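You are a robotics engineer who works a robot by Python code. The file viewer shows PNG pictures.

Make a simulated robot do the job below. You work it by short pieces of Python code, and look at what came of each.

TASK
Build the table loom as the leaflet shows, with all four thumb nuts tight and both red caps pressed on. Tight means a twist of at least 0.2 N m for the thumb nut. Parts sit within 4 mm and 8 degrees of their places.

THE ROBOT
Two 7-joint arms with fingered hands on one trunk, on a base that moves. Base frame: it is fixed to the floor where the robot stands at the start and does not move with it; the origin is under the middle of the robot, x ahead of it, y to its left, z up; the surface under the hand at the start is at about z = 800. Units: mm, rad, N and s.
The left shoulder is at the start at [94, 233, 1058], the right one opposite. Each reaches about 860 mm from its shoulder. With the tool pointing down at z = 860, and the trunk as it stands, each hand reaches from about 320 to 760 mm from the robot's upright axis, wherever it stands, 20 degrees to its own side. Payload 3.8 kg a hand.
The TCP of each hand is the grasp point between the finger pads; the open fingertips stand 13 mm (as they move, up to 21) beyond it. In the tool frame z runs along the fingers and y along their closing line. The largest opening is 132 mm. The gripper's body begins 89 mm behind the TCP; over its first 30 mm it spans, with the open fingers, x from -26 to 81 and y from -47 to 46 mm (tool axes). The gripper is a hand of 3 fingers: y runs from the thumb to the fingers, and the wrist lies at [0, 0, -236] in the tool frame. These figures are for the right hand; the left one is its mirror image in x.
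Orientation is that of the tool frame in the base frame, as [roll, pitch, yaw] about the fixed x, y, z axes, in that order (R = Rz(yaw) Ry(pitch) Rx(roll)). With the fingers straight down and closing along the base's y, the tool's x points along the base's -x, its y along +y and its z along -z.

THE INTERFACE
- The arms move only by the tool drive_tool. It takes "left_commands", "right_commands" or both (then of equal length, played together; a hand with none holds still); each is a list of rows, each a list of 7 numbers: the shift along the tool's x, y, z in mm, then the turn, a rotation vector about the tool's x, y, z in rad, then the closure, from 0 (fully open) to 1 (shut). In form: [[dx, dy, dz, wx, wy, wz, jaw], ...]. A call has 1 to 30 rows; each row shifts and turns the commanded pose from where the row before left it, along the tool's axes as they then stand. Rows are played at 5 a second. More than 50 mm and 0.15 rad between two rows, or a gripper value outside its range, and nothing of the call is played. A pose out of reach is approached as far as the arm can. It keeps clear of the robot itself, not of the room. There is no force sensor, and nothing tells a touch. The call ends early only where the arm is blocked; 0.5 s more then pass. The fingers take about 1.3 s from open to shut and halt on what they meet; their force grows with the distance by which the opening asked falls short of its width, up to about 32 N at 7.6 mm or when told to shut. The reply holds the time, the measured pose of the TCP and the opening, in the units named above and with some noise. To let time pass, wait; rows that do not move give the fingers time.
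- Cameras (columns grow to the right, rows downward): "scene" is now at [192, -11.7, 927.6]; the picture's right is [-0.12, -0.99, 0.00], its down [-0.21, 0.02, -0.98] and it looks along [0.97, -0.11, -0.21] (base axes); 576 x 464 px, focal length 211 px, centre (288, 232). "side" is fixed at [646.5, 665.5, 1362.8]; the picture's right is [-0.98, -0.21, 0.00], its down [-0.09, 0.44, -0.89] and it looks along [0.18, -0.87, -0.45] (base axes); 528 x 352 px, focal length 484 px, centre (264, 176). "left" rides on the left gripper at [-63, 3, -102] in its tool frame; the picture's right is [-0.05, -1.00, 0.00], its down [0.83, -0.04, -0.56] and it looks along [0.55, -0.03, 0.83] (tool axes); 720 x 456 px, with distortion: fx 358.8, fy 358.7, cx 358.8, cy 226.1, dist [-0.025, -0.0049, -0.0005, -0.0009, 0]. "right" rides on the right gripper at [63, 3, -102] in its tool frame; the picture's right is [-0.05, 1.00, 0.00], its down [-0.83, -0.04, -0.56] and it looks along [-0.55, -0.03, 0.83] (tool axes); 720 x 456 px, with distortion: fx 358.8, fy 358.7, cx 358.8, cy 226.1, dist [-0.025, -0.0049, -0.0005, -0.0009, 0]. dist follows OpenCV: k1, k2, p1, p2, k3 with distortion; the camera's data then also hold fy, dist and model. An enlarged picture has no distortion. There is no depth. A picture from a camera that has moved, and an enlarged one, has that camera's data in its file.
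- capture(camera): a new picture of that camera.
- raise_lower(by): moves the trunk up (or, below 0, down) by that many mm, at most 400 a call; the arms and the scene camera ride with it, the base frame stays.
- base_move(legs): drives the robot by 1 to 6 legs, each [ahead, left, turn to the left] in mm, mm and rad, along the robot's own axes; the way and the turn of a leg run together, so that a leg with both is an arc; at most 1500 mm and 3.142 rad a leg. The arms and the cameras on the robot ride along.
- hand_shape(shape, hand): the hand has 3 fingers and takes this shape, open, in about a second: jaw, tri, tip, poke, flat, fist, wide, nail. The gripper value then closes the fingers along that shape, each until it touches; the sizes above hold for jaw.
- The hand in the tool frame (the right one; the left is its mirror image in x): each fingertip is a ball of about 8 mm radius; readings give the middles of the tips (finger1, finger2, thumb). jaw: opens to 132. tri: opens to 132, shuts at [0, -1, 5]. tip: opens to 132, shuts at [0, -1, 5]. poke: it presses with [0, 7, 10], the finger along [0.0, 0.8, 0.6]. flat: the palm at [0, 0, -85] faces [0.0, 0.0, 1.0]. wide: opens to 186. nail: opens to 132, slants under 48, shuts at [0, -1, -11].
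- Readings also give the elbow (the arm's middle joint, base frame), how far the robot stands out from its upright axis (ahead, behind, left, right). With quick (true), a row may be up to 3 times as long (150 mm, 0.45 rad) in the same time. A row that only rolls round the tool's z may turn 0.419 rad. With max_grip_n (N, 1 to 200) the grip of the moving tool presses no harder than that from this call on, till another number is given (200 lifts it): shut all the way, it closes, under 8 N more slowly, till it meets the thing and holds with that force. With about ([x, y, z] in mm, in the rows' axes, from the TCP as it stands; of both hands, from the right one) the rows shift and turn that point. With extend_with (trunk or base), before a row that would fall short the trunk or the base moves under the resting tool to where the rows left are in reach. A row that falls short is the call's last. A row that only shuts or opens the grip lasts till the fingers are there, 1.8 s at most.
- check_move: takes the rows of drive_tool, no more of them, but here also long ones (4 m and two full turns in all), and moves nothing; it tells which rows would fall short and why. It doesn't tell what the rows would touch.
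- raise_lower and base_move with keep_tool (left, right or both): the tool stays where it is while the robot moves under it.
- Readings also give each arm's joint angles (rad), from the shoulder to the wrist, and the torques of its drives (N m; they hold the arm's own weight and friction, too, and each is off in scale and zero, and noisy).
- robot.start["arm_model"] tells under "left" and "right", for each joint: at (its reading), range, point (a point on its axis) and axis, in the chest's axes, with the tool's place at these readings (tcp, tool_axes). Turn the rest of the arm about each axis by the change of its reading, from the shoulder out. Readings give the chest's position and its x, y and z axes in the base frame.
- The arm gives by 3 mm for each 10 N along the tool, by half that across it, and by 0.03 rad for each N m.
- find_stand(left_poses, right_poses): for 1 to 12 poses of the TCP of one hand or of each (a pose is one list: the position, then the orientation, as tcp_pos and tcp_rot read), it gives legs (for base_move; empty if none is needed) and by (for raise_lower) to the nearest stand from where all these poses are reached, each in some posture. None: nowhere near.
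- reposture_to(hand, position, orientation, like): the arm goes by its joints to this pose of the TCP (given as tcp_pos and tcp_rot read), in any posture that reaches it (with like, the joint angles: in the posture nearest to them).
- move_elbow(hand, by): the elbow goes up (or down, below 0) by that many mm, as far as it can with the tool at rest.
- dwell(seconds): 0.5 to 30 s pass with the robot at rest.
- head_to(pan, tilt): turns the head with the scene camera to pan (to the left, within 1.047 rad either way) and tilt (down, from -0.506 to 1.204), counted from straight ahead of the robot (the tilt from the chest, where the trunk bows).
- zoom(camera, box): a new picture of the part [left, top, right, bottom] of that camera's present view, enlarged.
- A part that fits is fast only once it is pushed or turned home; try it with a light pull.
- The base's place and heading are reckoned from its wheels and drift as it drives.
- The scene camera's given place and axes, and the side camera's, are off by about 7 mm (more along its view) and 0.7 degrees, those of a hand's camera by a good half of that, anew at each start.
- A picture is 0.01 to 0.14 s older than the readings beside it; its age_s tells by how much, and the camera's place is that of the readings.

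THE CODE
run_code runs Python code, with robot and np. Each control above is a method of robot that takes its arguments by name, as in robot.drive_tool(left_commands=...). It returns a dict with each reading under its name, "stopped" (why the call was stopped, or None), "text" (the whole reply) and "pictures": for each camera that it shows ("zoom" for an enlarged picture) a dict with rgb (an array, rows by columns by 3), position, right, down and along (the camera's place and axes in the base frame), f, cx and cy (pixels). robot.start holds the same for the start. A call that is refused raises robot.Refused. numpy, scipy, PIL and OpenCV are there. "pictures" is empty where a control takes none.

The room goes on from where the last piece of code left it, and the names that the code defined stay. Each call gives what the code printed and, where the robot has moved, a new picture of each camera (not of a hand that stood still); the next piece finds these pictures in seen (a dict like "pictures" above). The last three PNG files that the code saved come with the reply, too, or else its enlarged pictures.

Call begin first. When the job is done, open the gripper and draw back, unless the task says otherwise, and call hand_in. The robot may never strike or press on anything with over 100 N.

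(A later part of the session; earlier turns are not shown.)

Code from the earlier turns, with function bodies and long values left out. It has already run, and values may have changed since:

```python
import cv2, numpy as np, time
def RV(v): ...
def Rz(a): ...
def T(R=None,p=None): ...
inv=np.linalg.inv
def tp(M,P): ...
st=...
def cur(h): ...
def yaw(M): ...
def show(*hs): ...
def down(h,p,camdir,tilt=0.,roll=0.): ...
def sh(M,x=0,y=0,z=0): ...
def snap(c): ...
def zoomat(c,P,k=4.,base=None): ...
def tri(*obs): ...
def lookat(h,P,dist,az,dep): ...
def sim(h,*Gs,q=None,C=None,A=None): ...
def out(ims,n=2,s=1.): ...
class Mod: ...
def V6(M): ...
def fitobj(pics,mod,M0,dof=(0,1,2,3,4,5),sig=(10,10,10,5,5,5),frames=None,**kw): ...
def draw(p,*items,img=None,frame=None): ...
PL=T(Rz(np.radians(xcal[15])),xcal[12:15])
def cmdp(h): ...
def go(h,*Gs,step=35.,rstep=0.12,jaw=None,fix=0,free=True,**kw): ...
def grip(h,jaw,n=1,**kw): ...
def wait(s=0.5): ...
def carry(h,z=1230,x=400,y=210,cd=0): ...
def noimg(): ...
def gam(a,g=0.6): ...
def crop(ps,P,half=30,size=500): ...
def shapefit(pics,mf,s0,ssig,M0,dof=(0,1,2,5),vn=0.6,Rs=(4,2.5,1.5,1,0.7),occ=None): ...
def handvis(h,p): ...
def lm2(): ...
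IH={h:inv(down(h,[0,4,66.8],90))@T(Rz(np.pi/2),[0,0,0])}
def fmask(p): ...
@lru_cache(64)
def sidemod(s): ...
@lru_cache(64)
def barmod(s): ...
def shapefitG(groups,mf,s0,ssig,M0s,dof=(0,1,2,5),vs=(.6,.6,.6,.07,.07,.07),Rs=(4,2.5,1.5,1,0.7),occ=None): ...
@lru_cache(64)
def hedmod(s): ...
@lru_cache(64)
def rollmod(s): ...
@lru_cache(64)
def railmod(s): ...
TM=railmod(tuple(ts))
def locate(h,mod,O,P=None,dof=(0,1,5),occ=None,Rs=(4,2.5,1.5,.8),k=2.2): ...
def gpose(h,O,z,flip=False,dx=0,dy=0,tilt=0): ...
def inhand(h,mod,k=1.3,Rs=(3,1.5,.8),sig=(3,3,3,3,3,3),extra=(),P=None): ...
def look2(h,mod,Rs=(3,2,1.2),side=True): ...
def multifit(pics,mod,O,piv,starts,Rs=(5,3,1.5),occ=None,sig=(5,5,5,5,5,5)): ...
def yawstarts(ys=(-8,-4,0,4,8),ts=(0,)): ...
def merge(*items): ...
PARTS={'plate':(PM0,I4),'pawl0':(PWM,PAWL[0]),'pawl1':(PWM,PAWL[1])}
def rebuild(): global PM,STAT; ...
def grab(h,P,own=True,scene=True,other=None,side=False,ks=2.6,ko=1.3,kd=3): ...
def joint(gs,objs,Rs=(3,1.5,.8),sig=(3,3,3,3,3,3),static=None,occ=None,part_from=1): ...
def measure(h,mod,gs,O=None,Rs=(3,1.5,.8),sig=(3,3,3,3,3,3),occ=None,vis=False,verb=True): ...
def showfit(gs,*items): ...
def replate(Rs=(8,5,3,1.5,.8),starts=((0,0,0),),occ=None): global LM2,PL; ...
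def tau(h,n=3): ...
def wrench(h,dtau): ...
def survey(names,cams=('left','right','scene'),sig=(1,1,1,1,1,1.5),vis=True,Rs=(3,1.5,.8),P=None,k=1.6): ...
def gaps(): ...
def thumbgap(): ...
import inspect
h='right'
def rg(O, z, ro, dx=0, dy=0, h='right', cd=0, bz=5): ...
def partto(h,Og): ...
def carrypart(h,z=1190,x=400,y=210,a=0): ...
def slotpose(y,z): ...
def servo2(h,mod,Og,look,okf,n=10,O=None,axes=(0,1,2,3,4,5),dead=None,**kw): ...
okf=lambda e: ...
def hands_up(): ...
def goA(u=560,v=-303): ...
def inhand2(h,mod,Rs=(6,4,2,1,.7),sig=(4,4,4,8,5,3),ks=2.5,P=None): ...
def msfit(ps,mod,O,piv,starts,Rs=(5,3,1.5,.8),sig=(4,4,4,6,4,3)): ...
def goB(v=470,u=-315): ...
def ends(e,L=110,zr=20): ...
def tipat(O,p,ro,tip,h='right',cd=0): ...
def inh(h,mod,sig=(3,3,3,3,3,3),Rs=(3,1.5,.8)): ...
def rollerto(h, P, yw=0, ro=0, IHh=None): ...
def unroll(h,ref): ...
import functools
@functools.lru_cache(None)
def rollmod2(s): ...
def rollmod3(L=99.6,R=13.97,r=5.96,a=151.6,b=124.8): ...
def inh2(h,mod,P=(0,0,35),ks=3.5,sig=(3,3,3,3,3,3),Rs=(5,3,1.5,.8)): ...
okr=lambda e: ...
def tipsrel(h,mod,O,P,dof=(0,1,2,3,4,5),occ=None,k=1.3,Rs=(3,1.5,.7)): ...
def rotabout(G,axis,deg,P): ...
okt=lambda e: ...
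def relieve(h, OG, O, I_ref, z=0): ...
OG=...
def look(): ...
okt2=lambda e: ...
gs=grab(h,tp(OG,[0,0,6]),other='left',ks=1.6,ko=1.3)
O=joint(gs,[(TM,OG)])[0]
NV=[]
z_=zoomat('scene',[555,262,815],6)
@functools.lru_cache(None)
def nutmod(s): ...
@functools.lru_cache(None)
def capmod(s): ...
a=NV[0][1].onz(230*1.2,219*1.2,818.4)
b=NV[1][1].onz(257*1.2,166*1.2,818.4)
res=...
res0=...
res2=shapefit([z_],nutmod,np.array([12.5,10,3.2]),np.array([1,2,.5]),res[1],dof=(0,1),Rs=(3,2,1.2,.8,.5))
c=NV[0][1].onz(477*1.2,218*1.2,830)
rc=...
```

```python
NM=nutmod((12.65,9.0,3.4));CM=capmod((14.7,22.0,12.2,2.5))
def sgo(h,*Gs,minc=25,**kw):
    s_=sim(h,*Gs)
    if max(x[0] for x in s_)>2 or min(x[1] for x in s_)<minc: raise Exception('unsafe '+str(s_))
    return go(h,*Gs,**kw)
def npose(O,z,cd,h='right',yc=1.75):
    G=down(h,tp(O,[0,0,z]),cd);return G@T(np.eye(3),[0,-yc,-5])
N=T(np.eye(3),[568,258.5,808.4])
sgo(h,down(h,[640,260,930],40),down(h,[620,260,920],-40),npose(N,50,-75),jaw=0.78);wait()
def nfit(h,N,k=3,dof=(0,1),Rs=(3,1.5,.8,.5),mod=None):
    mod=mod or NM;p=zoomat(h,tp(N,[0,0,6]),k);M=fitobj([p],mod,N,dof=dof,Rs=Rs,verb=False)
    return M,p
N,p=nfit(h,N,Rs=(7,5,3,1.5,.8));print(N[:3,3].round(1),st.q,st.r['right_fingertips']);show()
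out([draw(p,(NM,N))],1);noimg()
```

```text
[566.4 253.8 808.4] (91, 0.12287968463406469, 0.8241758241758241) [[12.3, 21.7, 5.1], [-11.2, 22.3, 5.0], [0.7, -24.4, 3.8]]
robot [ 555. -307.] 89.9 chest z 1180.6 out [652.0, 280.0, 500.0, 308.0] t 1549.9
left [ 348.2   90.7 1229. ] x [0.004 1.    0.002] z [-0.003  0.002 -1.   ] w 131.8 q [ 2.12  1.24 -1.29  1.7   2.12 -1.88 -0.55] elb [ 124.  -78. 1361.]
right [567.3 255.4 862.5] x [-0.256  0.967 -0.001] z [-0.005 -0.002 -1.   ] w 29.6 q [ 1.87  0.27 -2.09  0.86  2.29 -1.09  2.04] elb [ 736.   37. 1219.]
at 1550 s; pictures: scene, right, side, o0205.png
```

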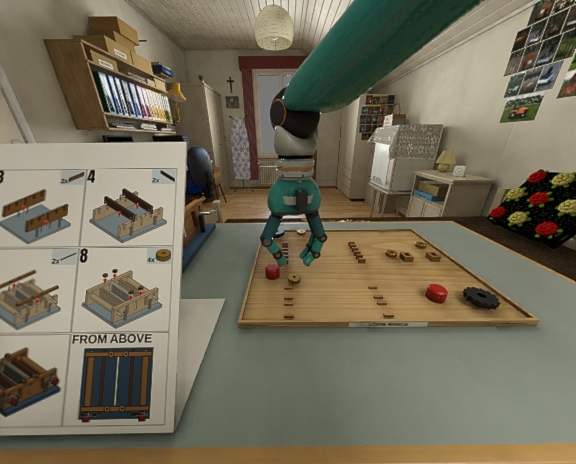

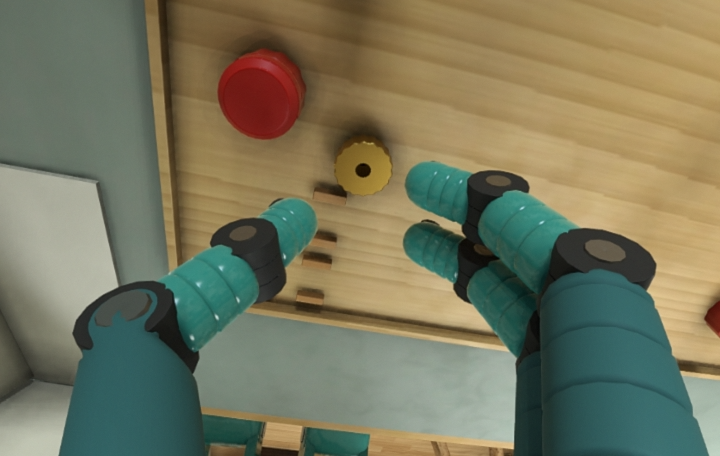

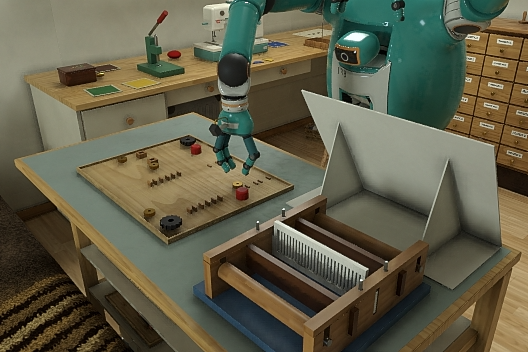

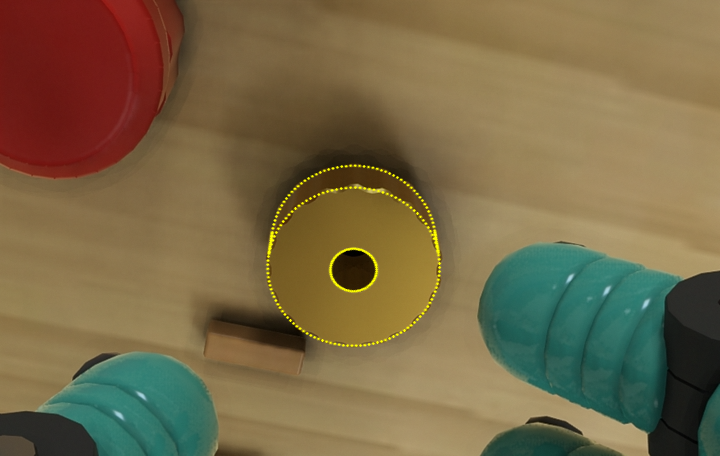

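```python
def ncenter(h,N,cd,z,tol=0.6,n=4,dof=(0,1),yc=1.75,mod=None,k=3):
    for i in range(n):
        wait();M,p=nfit(h,N,dof=dof,mod=mod,k=k);H=handvis(h,p);c=(inv(H)@M)[:3,3]
        print('  part in hand',c.round(2),'n=%d med=%.2f in=%.2f'%st.q)
        if st.q[2]<0.6: raise Exception('poor fit')
        d=np.array([c[0],c[1]-yc,0]);N=M
        if np.abs(d).max()<tol or i==n-1: break
        go(h,cmdp(h)@T(np.eye(3),d),free=False)
    return M,p,c
go(h,npose(N,26,-75))
N,p,c=ncenter(h,N,-75,26)
M,p=nfit(h,N,dof=(0,1,2));print('free z',(inv(handvis(h,p))@M)[:3,3].round(2),st.q)
t0=tau(h)
go(h,sh(cmdp(h),z=-11),free=False,step=5)
N,p,c=ncenter(h,N,-75,15,n=2,tol=0.9)
M,p=nfit(h,N,dof=(0,1,2));print('free z',(inv(handvis(h,p))@M)[:3,3].round(2),st.q,cur(h)[2,3])
out([draw(p,(NM,M)),zoomat('scene',N[:3,3],6).rgb],2);noimg()
```

```text
part in hand [-0.46  4.98 32.65] n=89 med=0.12 in=0.87
  part in hand [ 0.18  0.45 31.82] n=91 med=0.11 in=0.84
  part in hand [-0.6   2.67 31.43] n=91 med=0.11 in=0.88
  part in hand [ 0.34  1.06 31.48] n=91 med=0.09 in=0.87
free z [ 0.4   1.08 31.37] (91, 0.09388785808733956, 0.8681318681318682)
  part in hand [ 0.25  1.65 20.96] n=91 med=0.10 in=0.90
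free z [ 0.34  1.64 20.79] (91, 0.09302198193806795, 0.8681318681318682) 829.1000000000007
at 1557 s; pictures: scene, right, side, o0207.png
```

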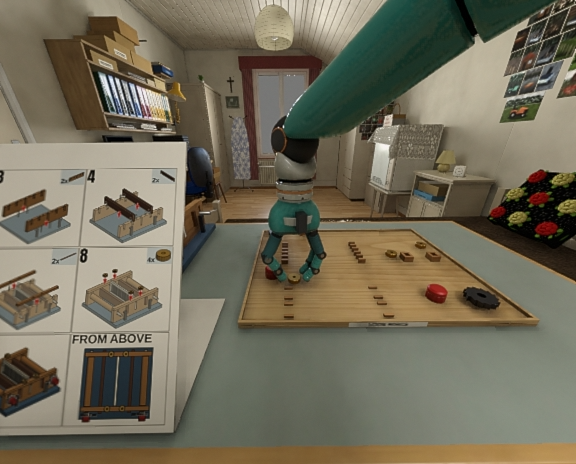

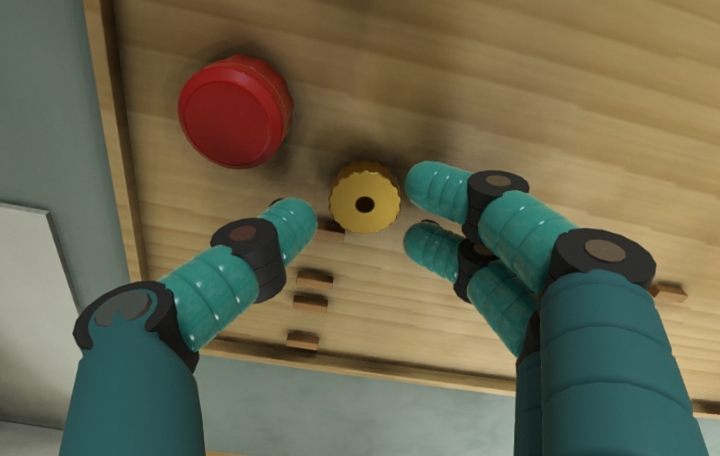

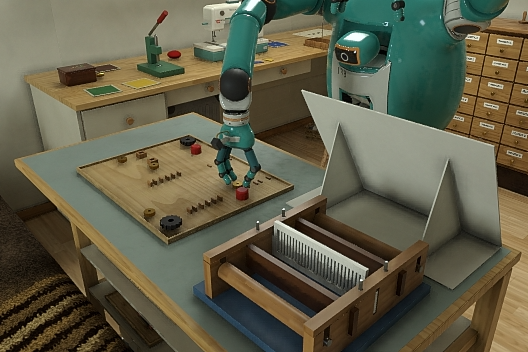

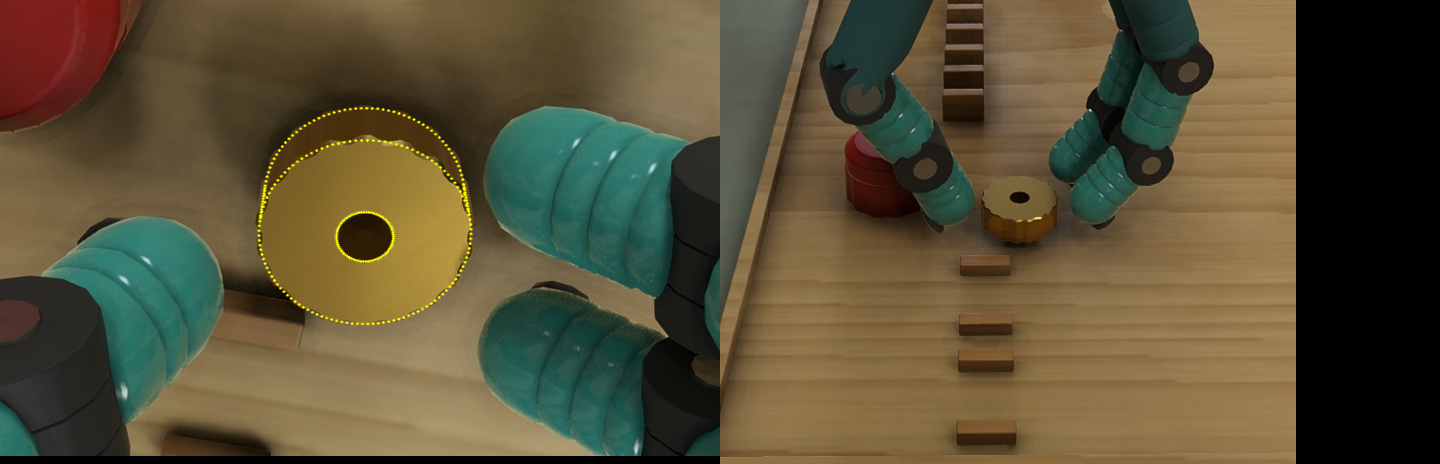

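```python
def tauavg(h,n=3):
    ts_=[]
    for i in range(n): wait();ts_.append(tau(h))
    return np.mean(ts_,0)
go(h,sh(cmdp(h),z=-4),free=False,step=4);t0=tauavg(h)
for i in range(8):
    go(h,sh(cmdp(h),z=-1),free=False);w_=wrench(h,tauavg(h,2)-t0)
    M,p=nfit(h,N,dof=(0,1,2));c=(inv(handvis(h,p))@M)[:3,3]
    print('cmd %.1f cur %.1f'%(cmdp(h)[2,3],cur(h)[2,3]),c.round(2),np.round(w_[:3],1),np.array(st.r['right_fingertips'])[:,2])
    if w_[2]>3.5: break
out([draw(p,(NM,M)),zoomat('scene',N[:3,3],6).rgb],2);noimg()
```

```text
cmd 823.7 cur 825.7 [ 0.21  1.36 15.77] [-0.1 -0.2 -0. ] [5.1 5.  3.8]
cmd 822.7 cur 822.7 [ 0.11  1.23 14.39] [-0.1  0.2 -0. ] [5.1 5.  3.8]
cmd 821.7 cur 821.3 [-0.75  1.01 13.13] [-0.2  0.4 -0.2] [5.1 5.  3.8]
cmd 820.7 cur 821.6 [ 0.44  0.22 12.17] [-0.8  1.8  1.1] [6.1 6.5 3.8]
cmd 819.7 cur 820.7 [ 0.38  0.74 11.66] [ 0.5 -0.5  2.3] [5.2 5.1 3.9]
cmd 818.7 cur 821.2 [ 0.17  0.38 11.94] [0.  0.3 4.7] [5.6 5.8 3.5]
at 1583 s; pictures: scene, right, side, o0209.png
```

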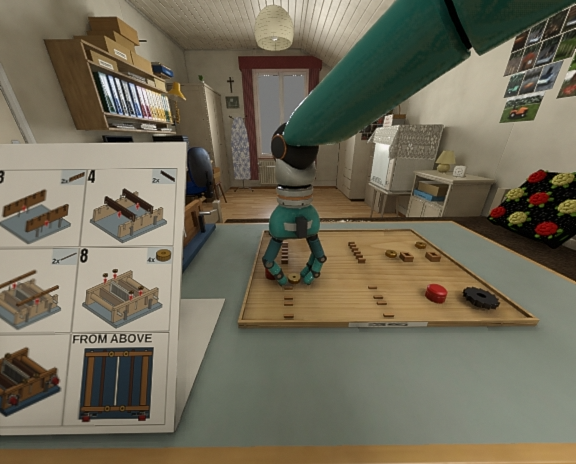

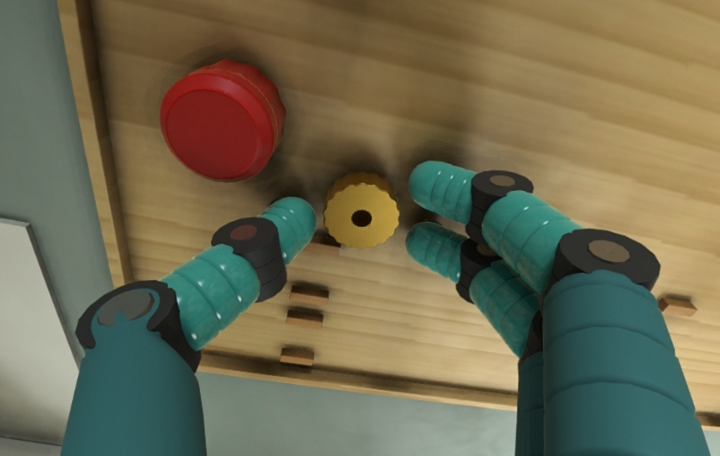

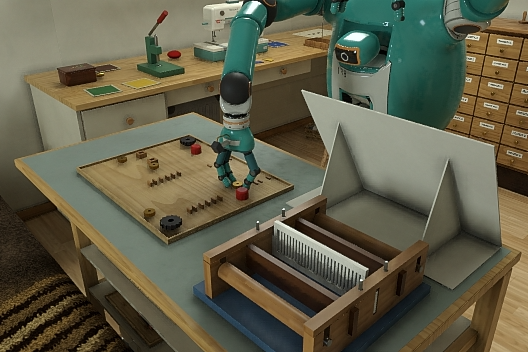

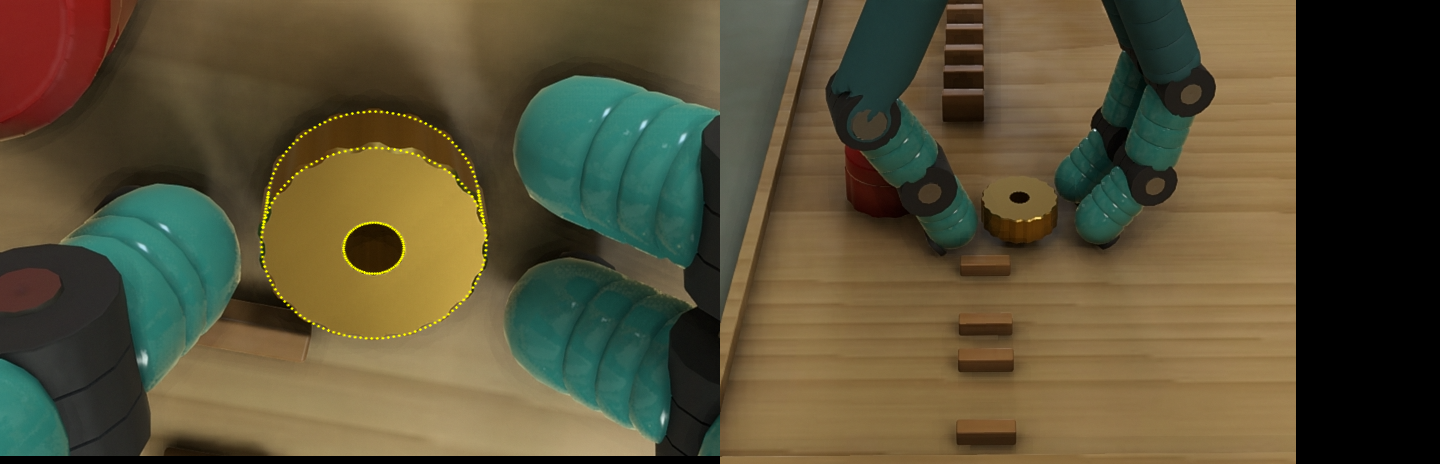

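```python
go(h,sh(cmdp(h),z=2.7),free=False);wait()
p=zoomat(h,tp(N,[0,0,8]),3);s=zoomat('scene',tp(N,[0,0,8]),6);s2=zoomat('side',tp(N,[0,0,8]),6)
s3=crop(s,tp(N,[0,0,8]),45) if False else None
im=cv2.resize(s.rgb[150:310,190:390],None,fx=4,fy=4,interpolation=cv2.INTER_CUBIC)
im2=cv2.resize(s2.rgb[96:256,164:364],None,fx=4,fy=4,interpolation=cv2.INTER_CUBIC)
print(s.proj(tp(cur(h),np.array(st.r['right_fingertips']))).round(1),s.proj(tp(N,[[0,0,9],[0,0,0]])).round(1))
print(s.pose()[:3,3],cur(h)[:3,3])
out([gam(im,0.6) if True else im,gam(im2,0.6)],2);noimg()
```

```text
[[342.7 197.4]
 [367.4 240.8]
 [218.9 239.7]] [[290.3 232. ]
 [290.3 254.4]]
[ 556.09  -88.98 1068.55] [566.978 255.202 821.9  ]
at 1584 s; pictures: scene, side, o0211.png
```

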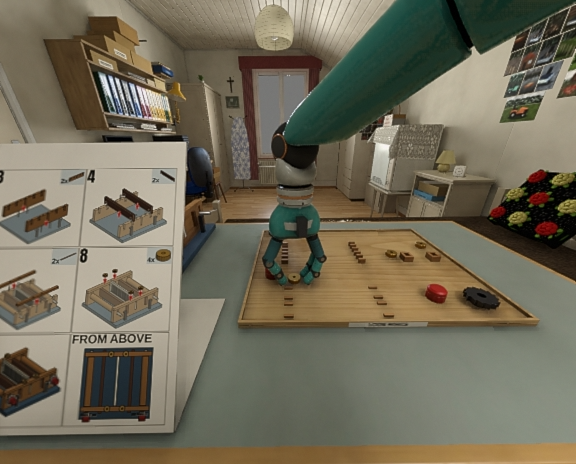

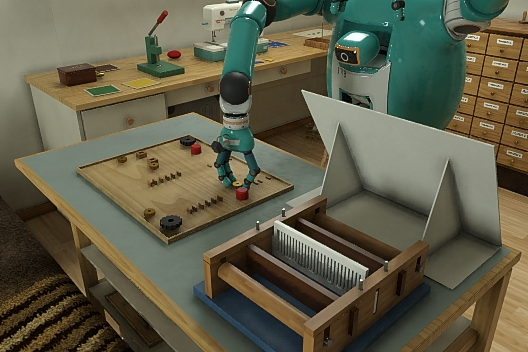

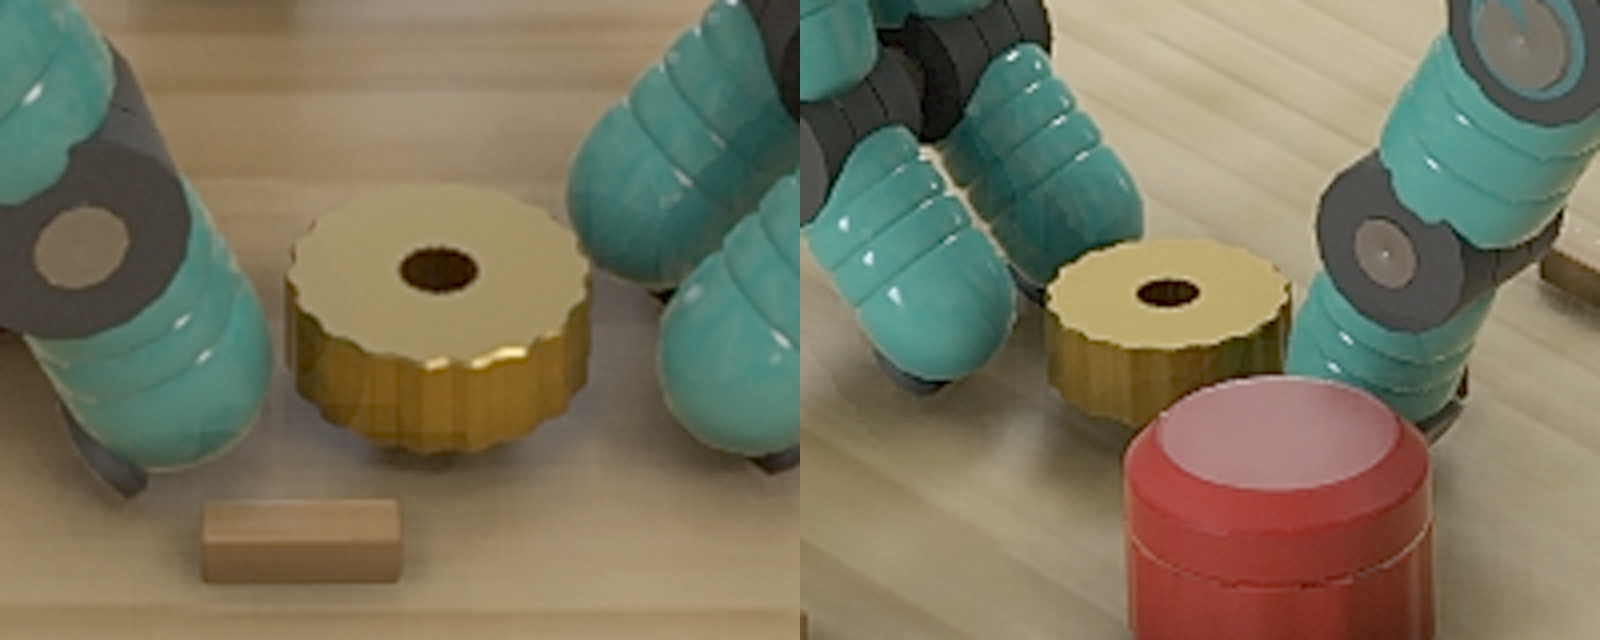

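```python
@functools.lru_cache(None)
def nutmod2(s):
    R,z0,H,r=s;m=Mod();m.cyl([0,0,z0],[0,0,H],R,4);m.circ([0,0,H],[0,0,1],R,40);m.circ([0,0,z0],[0,0,1],R,40);m.circ([0,0,H],[0,0,1],r,24);return m
NM=nutmod2((12.12,5.3,14.0,3.26))
go(h,sh(cmdp(h),z=1.5),free=False)
N,p=nfit(h,N,dof=(0,1),Rs=(4,3,1.5,.8))
N,p,c=ncenter(h,N,-75,9.5,n=3,tol=0.7)
print(c)
if abs(c[2]-14.3)>0.9: go(h,sh(cmdp(h),z=14.3-c[2]),free=False)
grip(h,1.0,max_grip_n=8);wait();print(st.r['right_gripper_width'],st.r['right_fingertips'])
N,p0=nfit(h,N,dof=(0,1));IH[h]=inv(handvis(h,p0))@N;print(IH[h][:3,3].round(2))
go(h,sh(cmdp(h),z=10),free=False,step=4);go(h,sh(cmdp(h),z=30),free=False,step=10);wait()
nsig=(3,3,3,4,4,0.01)
def ninh(h,mod=None,k=3,sig=None):
    mod=mod or NM;O=cur(h)@IH[h];p=zoomat(h,tp(O,[0,0,10]),k);H=handvis(h,p);O=fitobj([p],mod,H@IH[h],Rs=(3,1.5,.8,.5),sig=sig or nsig,verb=False);IH[h]=inv(H)@O
    print('in hand',IH[h][:3,3].round(2),IH[h][:3,2].round(3),'w',st.r[h+'_gripper_width'],'n=%d med=%.2f in=%.2f'%st.q);return draw(p,(mod,O))
a=ninh(h)
out([draw(p0,(NM,N)),a,zoomat('scene',cur(h)[:3,3],6).rgb],3);noimg()
```

```text
part in hand [ 2.2   0.49 15.35] n=91 med=0.12 in=0.86
  part in hand [ 0.9   1.38 14.11] n=91 med=0.11 in=0.88
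  part in hand [ 0.11  2.22 13.55] n=91 med=0.11 in=0.86
[ 0.115  2.216 13.548]
11.2 [[11.3, 14.4, 5.9], [-12.3, 15.6, 5.5], [0.1, -16.3, 5.5]]
[ 0.35  2.42 13.74]
in hand [ 0.38  2.17 14.14] [-0.032  0.005 -0.999] w 13.2 n=59 med=0.09 in=0.95
at 1592 s; pictures: scene, right, side, o0213.png
```

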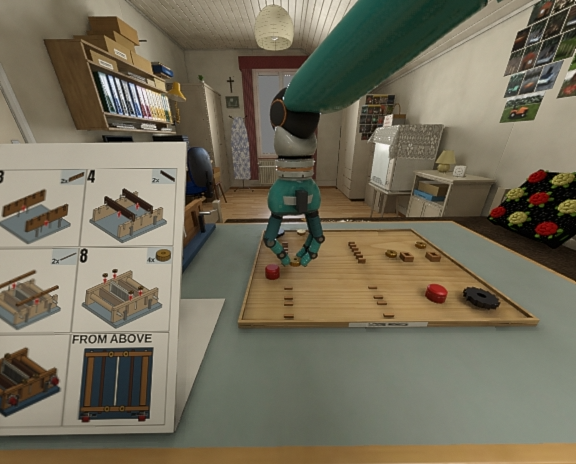

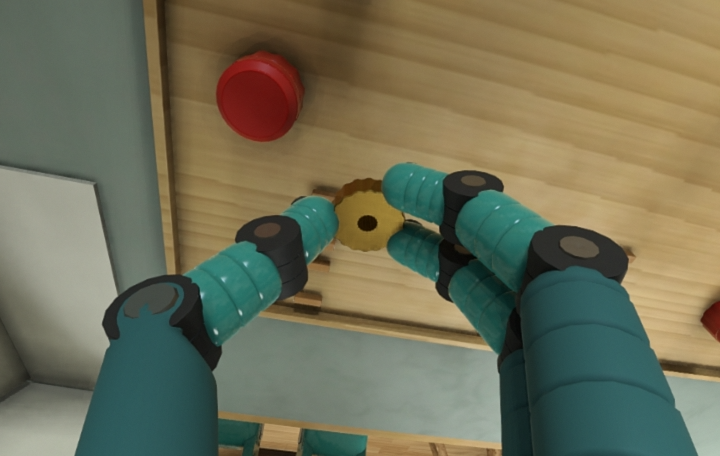

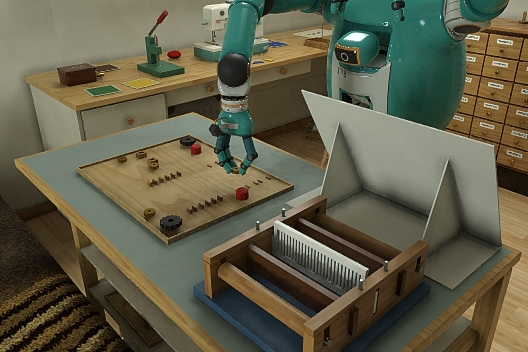

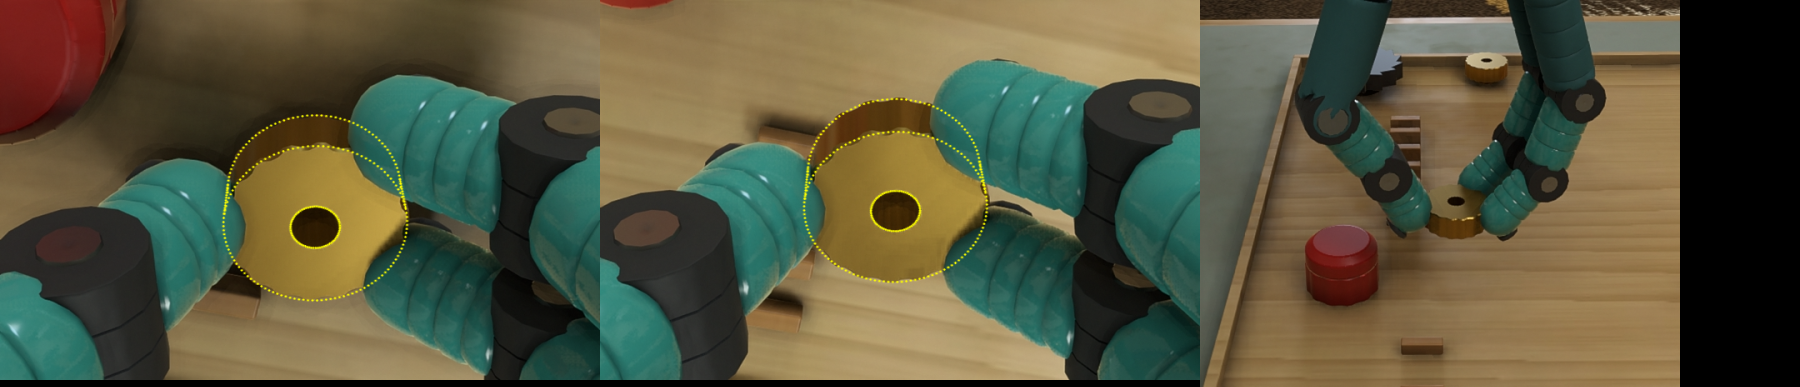

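```python
sgo(h,sh(cmdp(h),z=60,x=40),down(h,[640,200,1000],0),down(h,[620,110,1075],75));wait()
a=ninh(h);O=cur(h)@IH[h];s=zoomat('scene',tp(O,[0,0,8]),6)
O2=fitobj([s],NM,O,dof=(0,1,2),Rs=(6,4,2,1),verb=False);print(V6(inv(O)@O2).round(1),st.q)
im=draw(s,(NM,O2))
out([a,cv2.resize(s.rgb[130:330,170:410],None,fx=3,fy=3,interpolation=cv2.INTER_CUBIC),cv2.resize(im[130:330,170:410],None,fx=3,fy=3)],3)
print(s.f,np.linalg.norm(s.pose()[:3,3]-O[:3,3]));noimg()
```

```text
in hand [ 0.82  2.19 13.87] [-0.049  0.007 -0.999] w 13.2 n=57 med=0.10 in=0.98
[-1.3 -0.7 -0.9 -0.  -0.   0. ] (44, 0.16452335125721285, 0.7045454545454546)
1263.8 210.56426814005326
at 1598 s; pictures: scene, right, side, o0215.png
```

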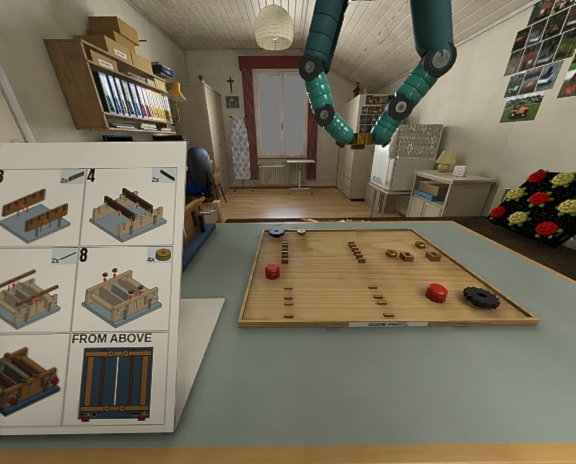

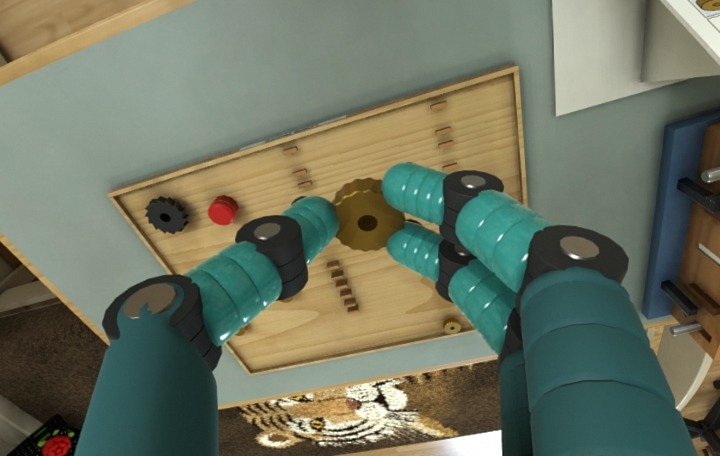

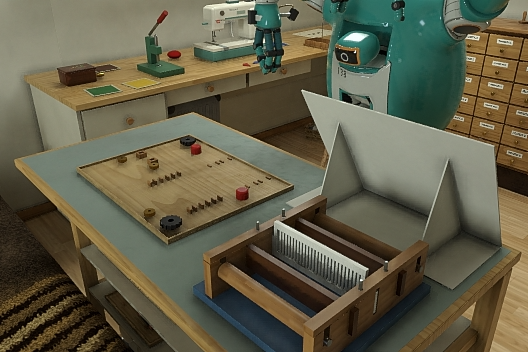

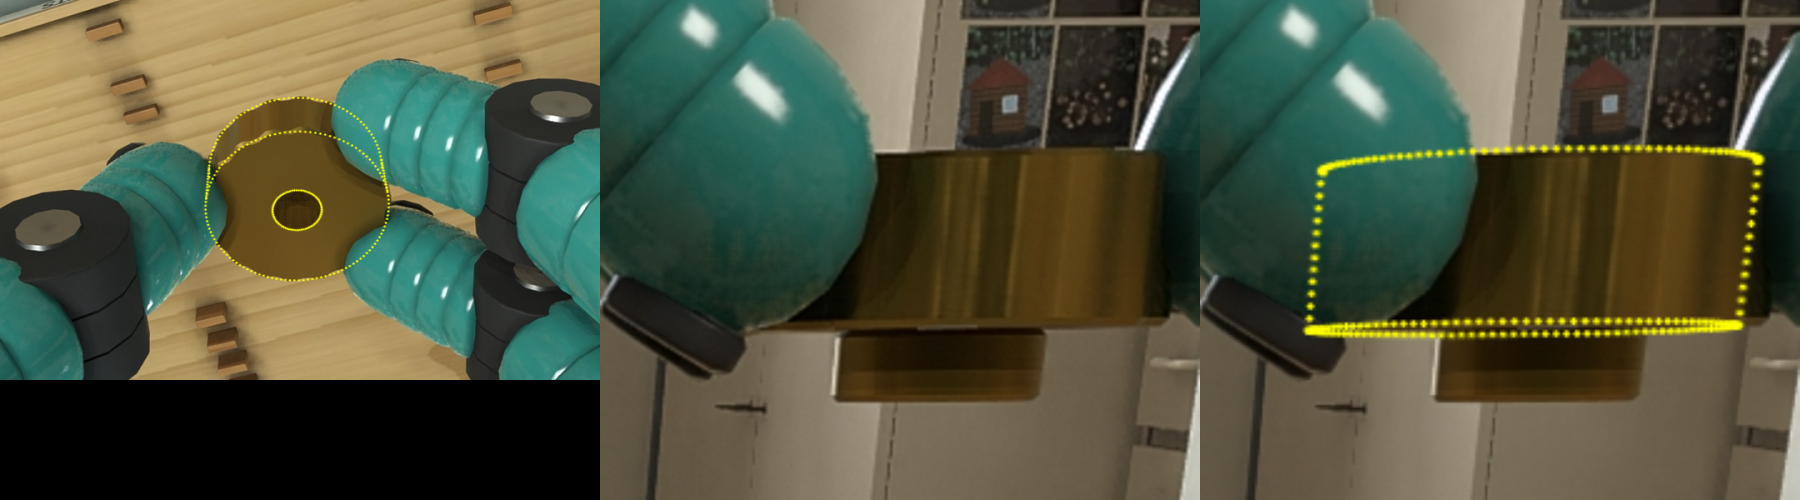

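```python
def nutmod3(R=12.2,z0=4.0,H=13.0,r=3.28,rc=5.95):
    m=Mod();m.cyl([0,0,z0],[0,0,H],R,4);m.circ([0,0,H],[0,0,1],R,40);m.circ([0,0,z0],[0,0,1],R,40);m.circ([0,0,H],[0,0,1],r,24)
    m.cyl([0,0,0],[0,0,z0],rc,3);m.circ([0,0,0],[0,0,1],rc,16);return m
NM=nutmod3();IH[h]=IH[h]@T(np.eye(3),[0,0,1]);a=ninh(h)
sgo(h,carry(h))
goB(450)
a=ninh(h)
ROD={'FR':(110,-32),'FL':(110,32),'NR':(-110,-32),'NL':(-110,32)}
for k_,(x_,y_) in ROD.items():
    P=tp(PL,[x_,y_,105]);s_=sim(h,down(h,sh(T(np.eye(3),P),z=120)[:3,3],0),*[down(h,P,cd) for cd in (0,60,100,130,100,40,-20,-80,-140,-170,-200)])
    print(k_,[(round(float(x[0])),x[1],round(float(x[2][6]),2)) for x in s_])
noimg()
```

```text
in hand [ 0.32  2.22 13.54] [-0.047  0.004 -0.999] w 13.2 n=58 med=0.10 in=0.91
reloc dx -22.2 dy -0.9 da 0.36 n=770 med=1.62 in=0.16 peak 1.50
robot [-415.  431.] -0.3 chest z 1181.0 out [450.0, 280.0, 501.0, 500.0] t 1622.2
left [ -15.1  635.7 1229.4] x [ 1.    -0.012  0.005] z [ 0.005 -0.    -1.   ] w 131.8 q [ 2.1   1.24 -1.29  1.7   2.11 -1.87 -0.56] elb [-183.  859. 1359.]
right [ -17.2  220.2 1230.1] x [-1.     0.007  0.001] z [-0.001 -0.005 -1.   ] w 13.4 q [ 2.26  1.25 -1.52  1.69  2.18 -1.79 -0.62] elb [-205.    2. 1388.]
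reloc dx -0.0 dy -0.2 da -0.03 n=672 med=0.81 in=0.23 peak 1.24
robot [-312.  447.] -0.3 chest z 1180.5 out [449.0, 280.0, 500.0, 500.0] t 1624.0
left [  83.9  656.1 1229.9] x [ 1.    -0.004  0.003] z [ 0.003  0.002 -1.   ] w 131.8 q [ 2.1   1.24 -1.29  1.7   2.11 -1.87 -0.56] elb [ -84.  881. 1362.]
right [  85.1  239.7 1230.9] x [-1.     0.005 -0.   ] z [-0.    -0.006 -1.   ] w 13.4 q [ 2.26  1.25 -1.52  1.69  2.18 -1.79 -0.62] elb [-101.   25. 1385.]
in hand [-0.19  2.18 13.86] [-0.041  0.009 -0.999] w 13.4 n=57 med=0.12 in=0.93
FR [(0, 81, -0.96), (0, 73, -0.93), (0, 67, -1.97), (0, 64, -2.66), (68, 28, -2.97), (0, 33, -2.65), (0, 32, -1.6), (0, 31, -0.56), (0, 29, 0.49), (0, 27, 1.54), (0, 26, 2.06), (0, 25, 2.58)]
FL [(0, 101, -1.02), (0, 94, -0.96), (0, 92, -2.0), (0, 91, -2.7), (61, 34, -2.97), (0, 74, -2.69), (0, 74, -1.65), (0, 73, -0.6), (0, 72, 0.44), (0, 71, 1.49), (0, 71, 2.01), (0, 71, 2.53)]
NR [(0, 78, -0.23), (0, 98, -0.13), (0, 92, -1.17), (0, 89, -1.87), (0, 87, -2.39), (0, 88, -1.87), (0, 90, -0.82), (0, 95, 0.22), (0, 101, 1.25), (0, 108, 2.29), (0, 115, 2.8), (0, 120, 2.94)]
NL [(0, 100, -0.16), (0, 125, -0.06), (0, 115, -1.1), (0, 109, -1.79), (0, 105, -2.31), (0, 107, -1.79), (0, 110, -0.75), (0, 119, 0.28), (0, 131, 1.31), (0, 145, 2.32), (0, 161, 2.81), (0, 181, 2.95)]
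at 1624 s; pictures: scene, right, left, side, o0217.png
```

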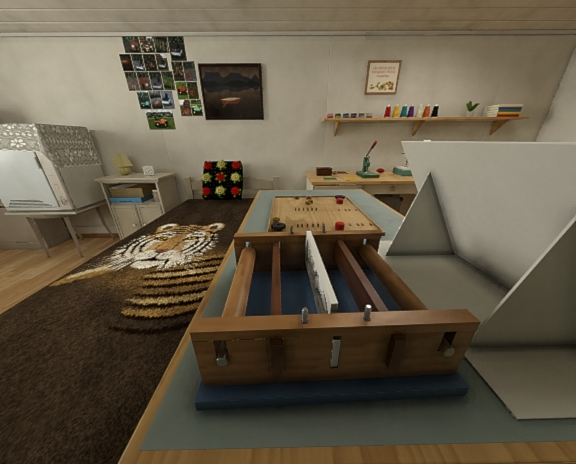

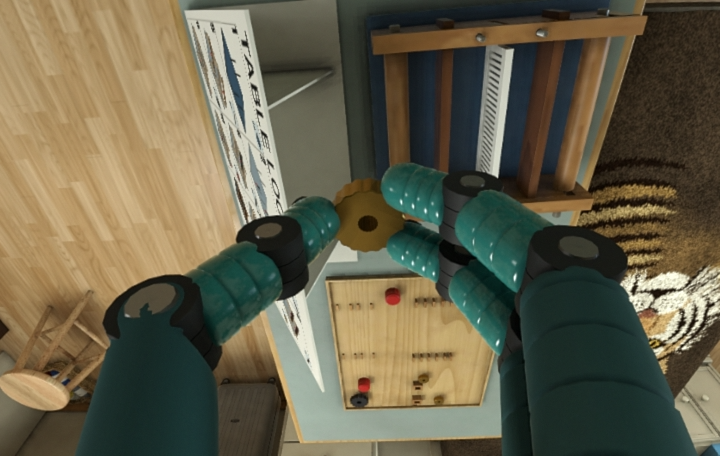

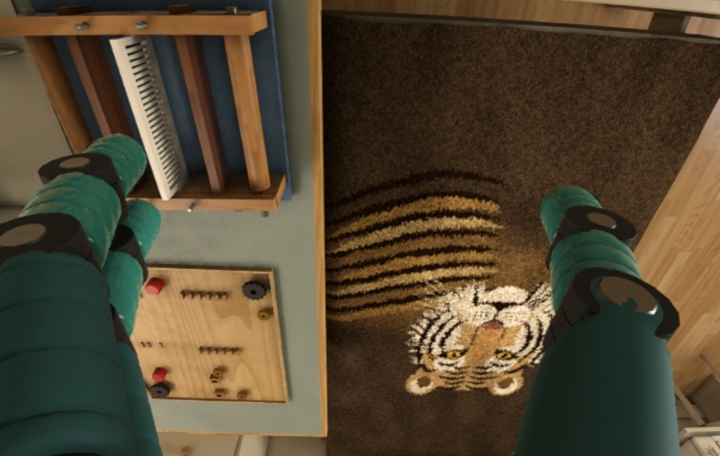

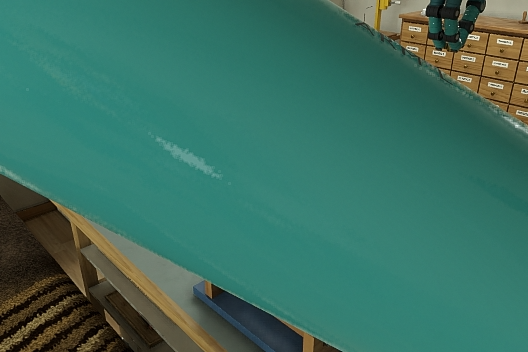

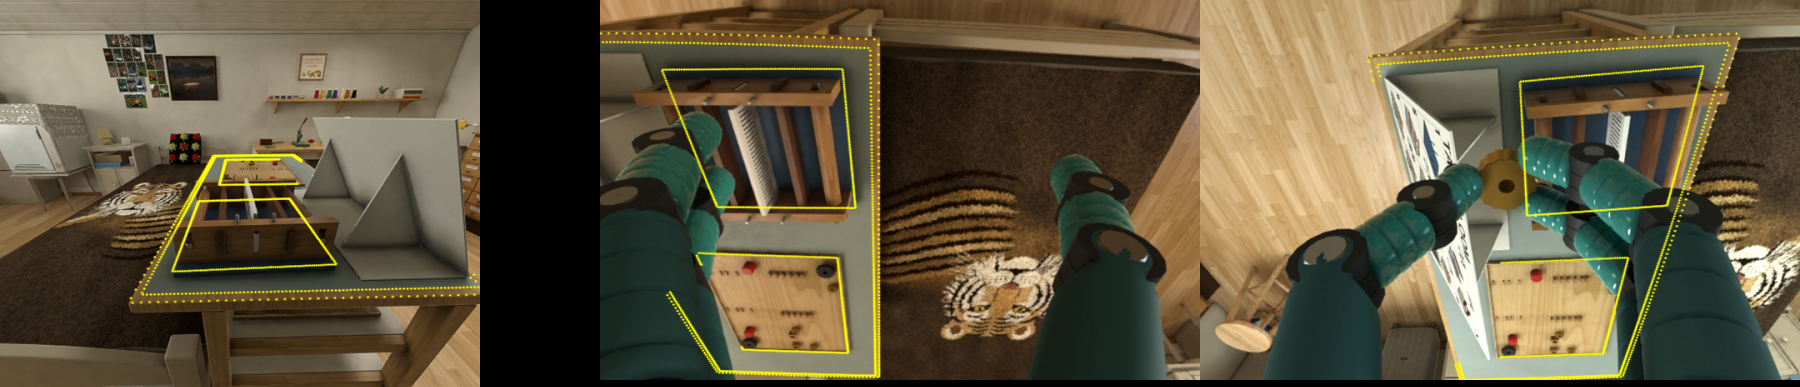

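```python
def rodpose(k): return PL@T(np.eye(3),[*ROD[k],82.4])
def nutto(h,OG,z,cd,level=True):
    G=down(h,[0,0,0],cd);R=G[:3,:3]
    if level: a=R@IH[h][:3,2];R=RV(np.cross(a,[0,0,1]))@R
    return T(R,tp(OG,[0,0,z])-R@IH[h][:3,3])
def unyaw(h,ref):
    for _ in range(2):
        O=cur(h)@IH[h];IH[h]=IH[h]@T(Rz(yaw(ref)-yaw(O)),[0,0,0])
OG=rodpose('NL')
sgo(h,down(h,[80,380,1120],0),nutto(h,OG,100,0,False),nutto(h,OG,32,0,False))
GL=lookat('left',tp(OG,[0,0,20]),330,-125,30);print(GL[:3,3].round(0),sim('left',sh(GL,z=120,y=40),GL))
sgo('left',sh(GL,z=120,y=40),GL);wait();unyaw(h,OG)
def look():
    P=tp(cur(h)@IH[h],[0,0,3]);s0=snap('scene')
    return [[snap(h),zoomat(h,P,2.5)],[zoomat('scene',tp(PL,[0,0,30]),1.6,s0),zoomat('scene',P,6,s0)],[snap('left'),zoomat('left',P,6)]]
gs=look();O=measure(h,NM,gs,Rs=(6,4,2.5,1.5,.8),sig=nsig,vis=True);print(V6(inv(OG)@O).round(2),IH[h][:3,3].round(2),IH[h][:3,2].round(3));noimg()
```

```text
[ 165.  585. 1023.] [(np.float64(0.0), 401, array([ 1.66,  1.01, -1.01,  1.26,  2.11, -1.85, -2.96])), (np.float64(0.1), 357, array([ 1.48,  0.94, -1.07,  1.39,  2.01, -1.61, -2.95]))]
(152, 0.1178569588971282, 0.8552631578947368) (2505, 0.19510118981050031, 0.6343313373253493) 
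 [[ 0.16 -1.9  -0.48  0.07  0.   -0.1 ]
 [ 0.52  0.49 -0.    0.04  0.    0.02]
 [-0.93  1.32  1.56  0.   -0.04 -0.03]] [0.159 0.206 0.107 0.918 0.511 0.01 ]
[ 0.72  0.95 28.85 -0.57  0.94  0.02] [-1.13  2.05 14.76] [-0.013  0.012 -1.   ]
at 1632 s; pictures: scene, right, left, side, o0219.png
```

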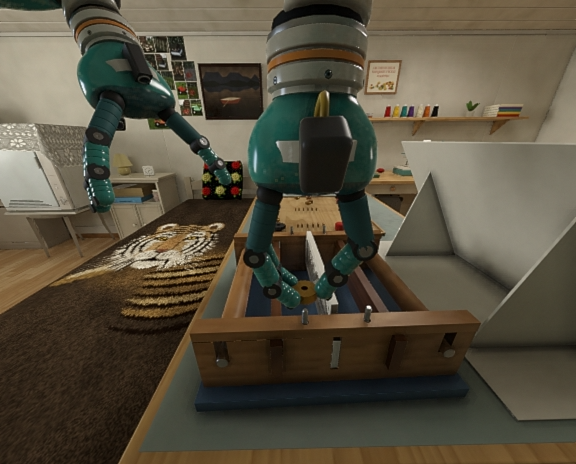

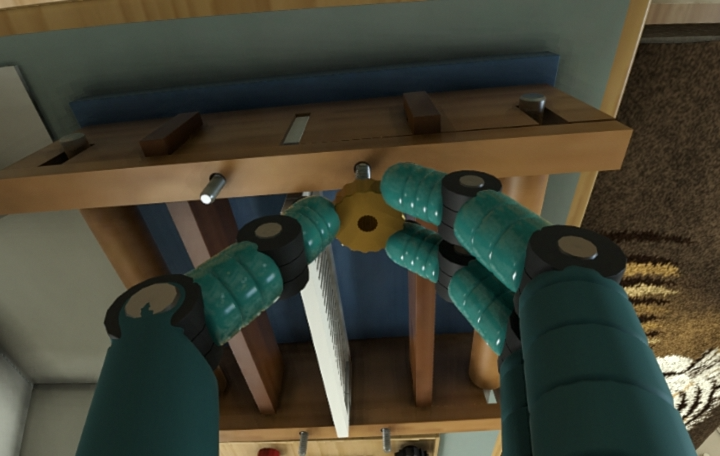

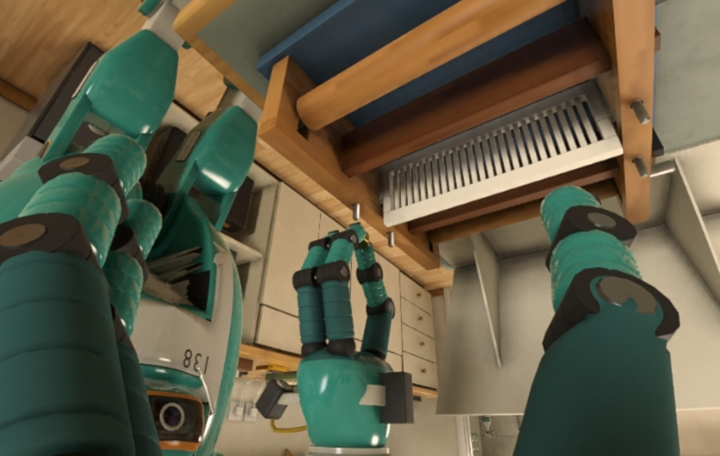

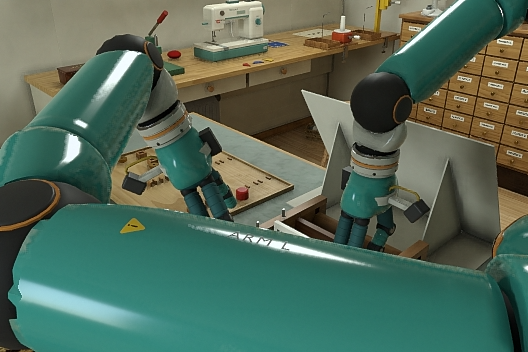

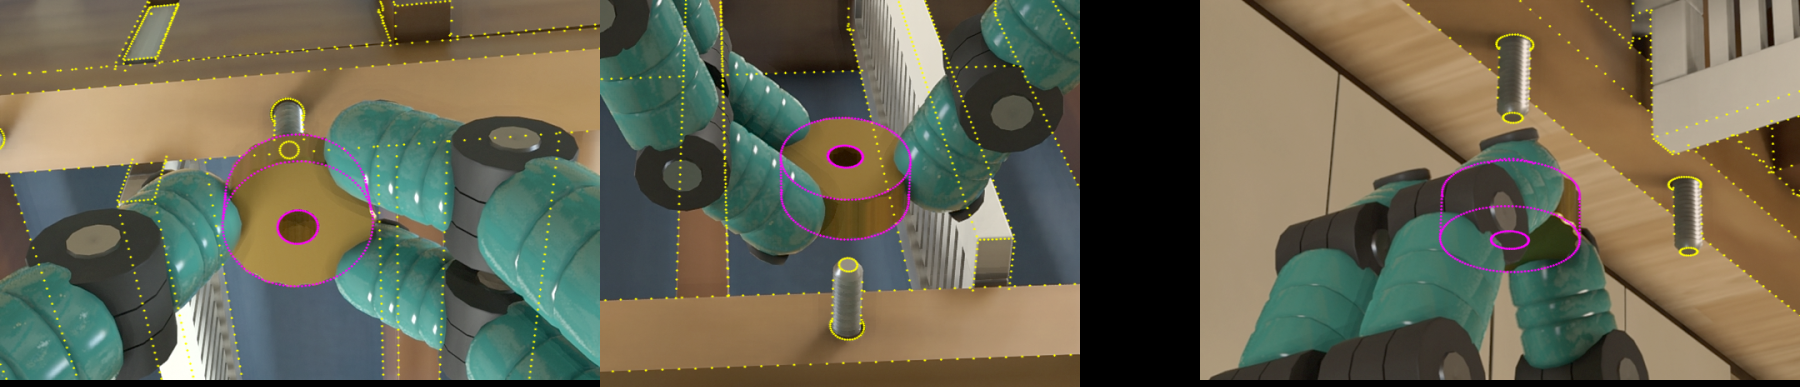

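```python
GL=lookat('left',tp(OG,[0,0,20]),340,-92,28);print(GL[:3,3].round(0),sim('left',GL))
sgo('left',GL)
sgo(h,nutto(h,OG,30,45,False),nutto(h,OG,28,90,False));wait();unyaw(h,OG)
gs=look();O=measure(h,NM,gs,Rs=(5,3,2,1.2,.7),sig=nsig,vis=True);print(V6(inv(OG)@O).round(2),IH[h][:3,3].round(2),IH[h][:3,2].round(3));noimg()
```

```text
[  65.  627. 1021.] [(np.float64(0.0), 387, array([ 1.26,  1.43, -0.97,  2.09,  1.99, -1.2 , -2.27]))]
(138, 0.08967677392764822, 0.9057971014492754) (2194, 0.2380720376020471, 0.5888787602552416) 
 [[ 0.55 -1.44  0.85 -0.06  0.   -0.11]
 [ 0.21  0.54 -0.16  0.05  0.02 -0.01]
 [-1.15  0.18  0.74  0.03 -0.06 -0.01]] [0.19  0.145 0.086 0.486 0.812 0.01 ]
[-1.6  -1.58 26.73 -0.05 -1.13  0.  ] [-1.04  2.4  14.69] [-0.001  0.022 -1.   ]
at 1638 s; pictures: scene, right, left, side, o0221.png
```

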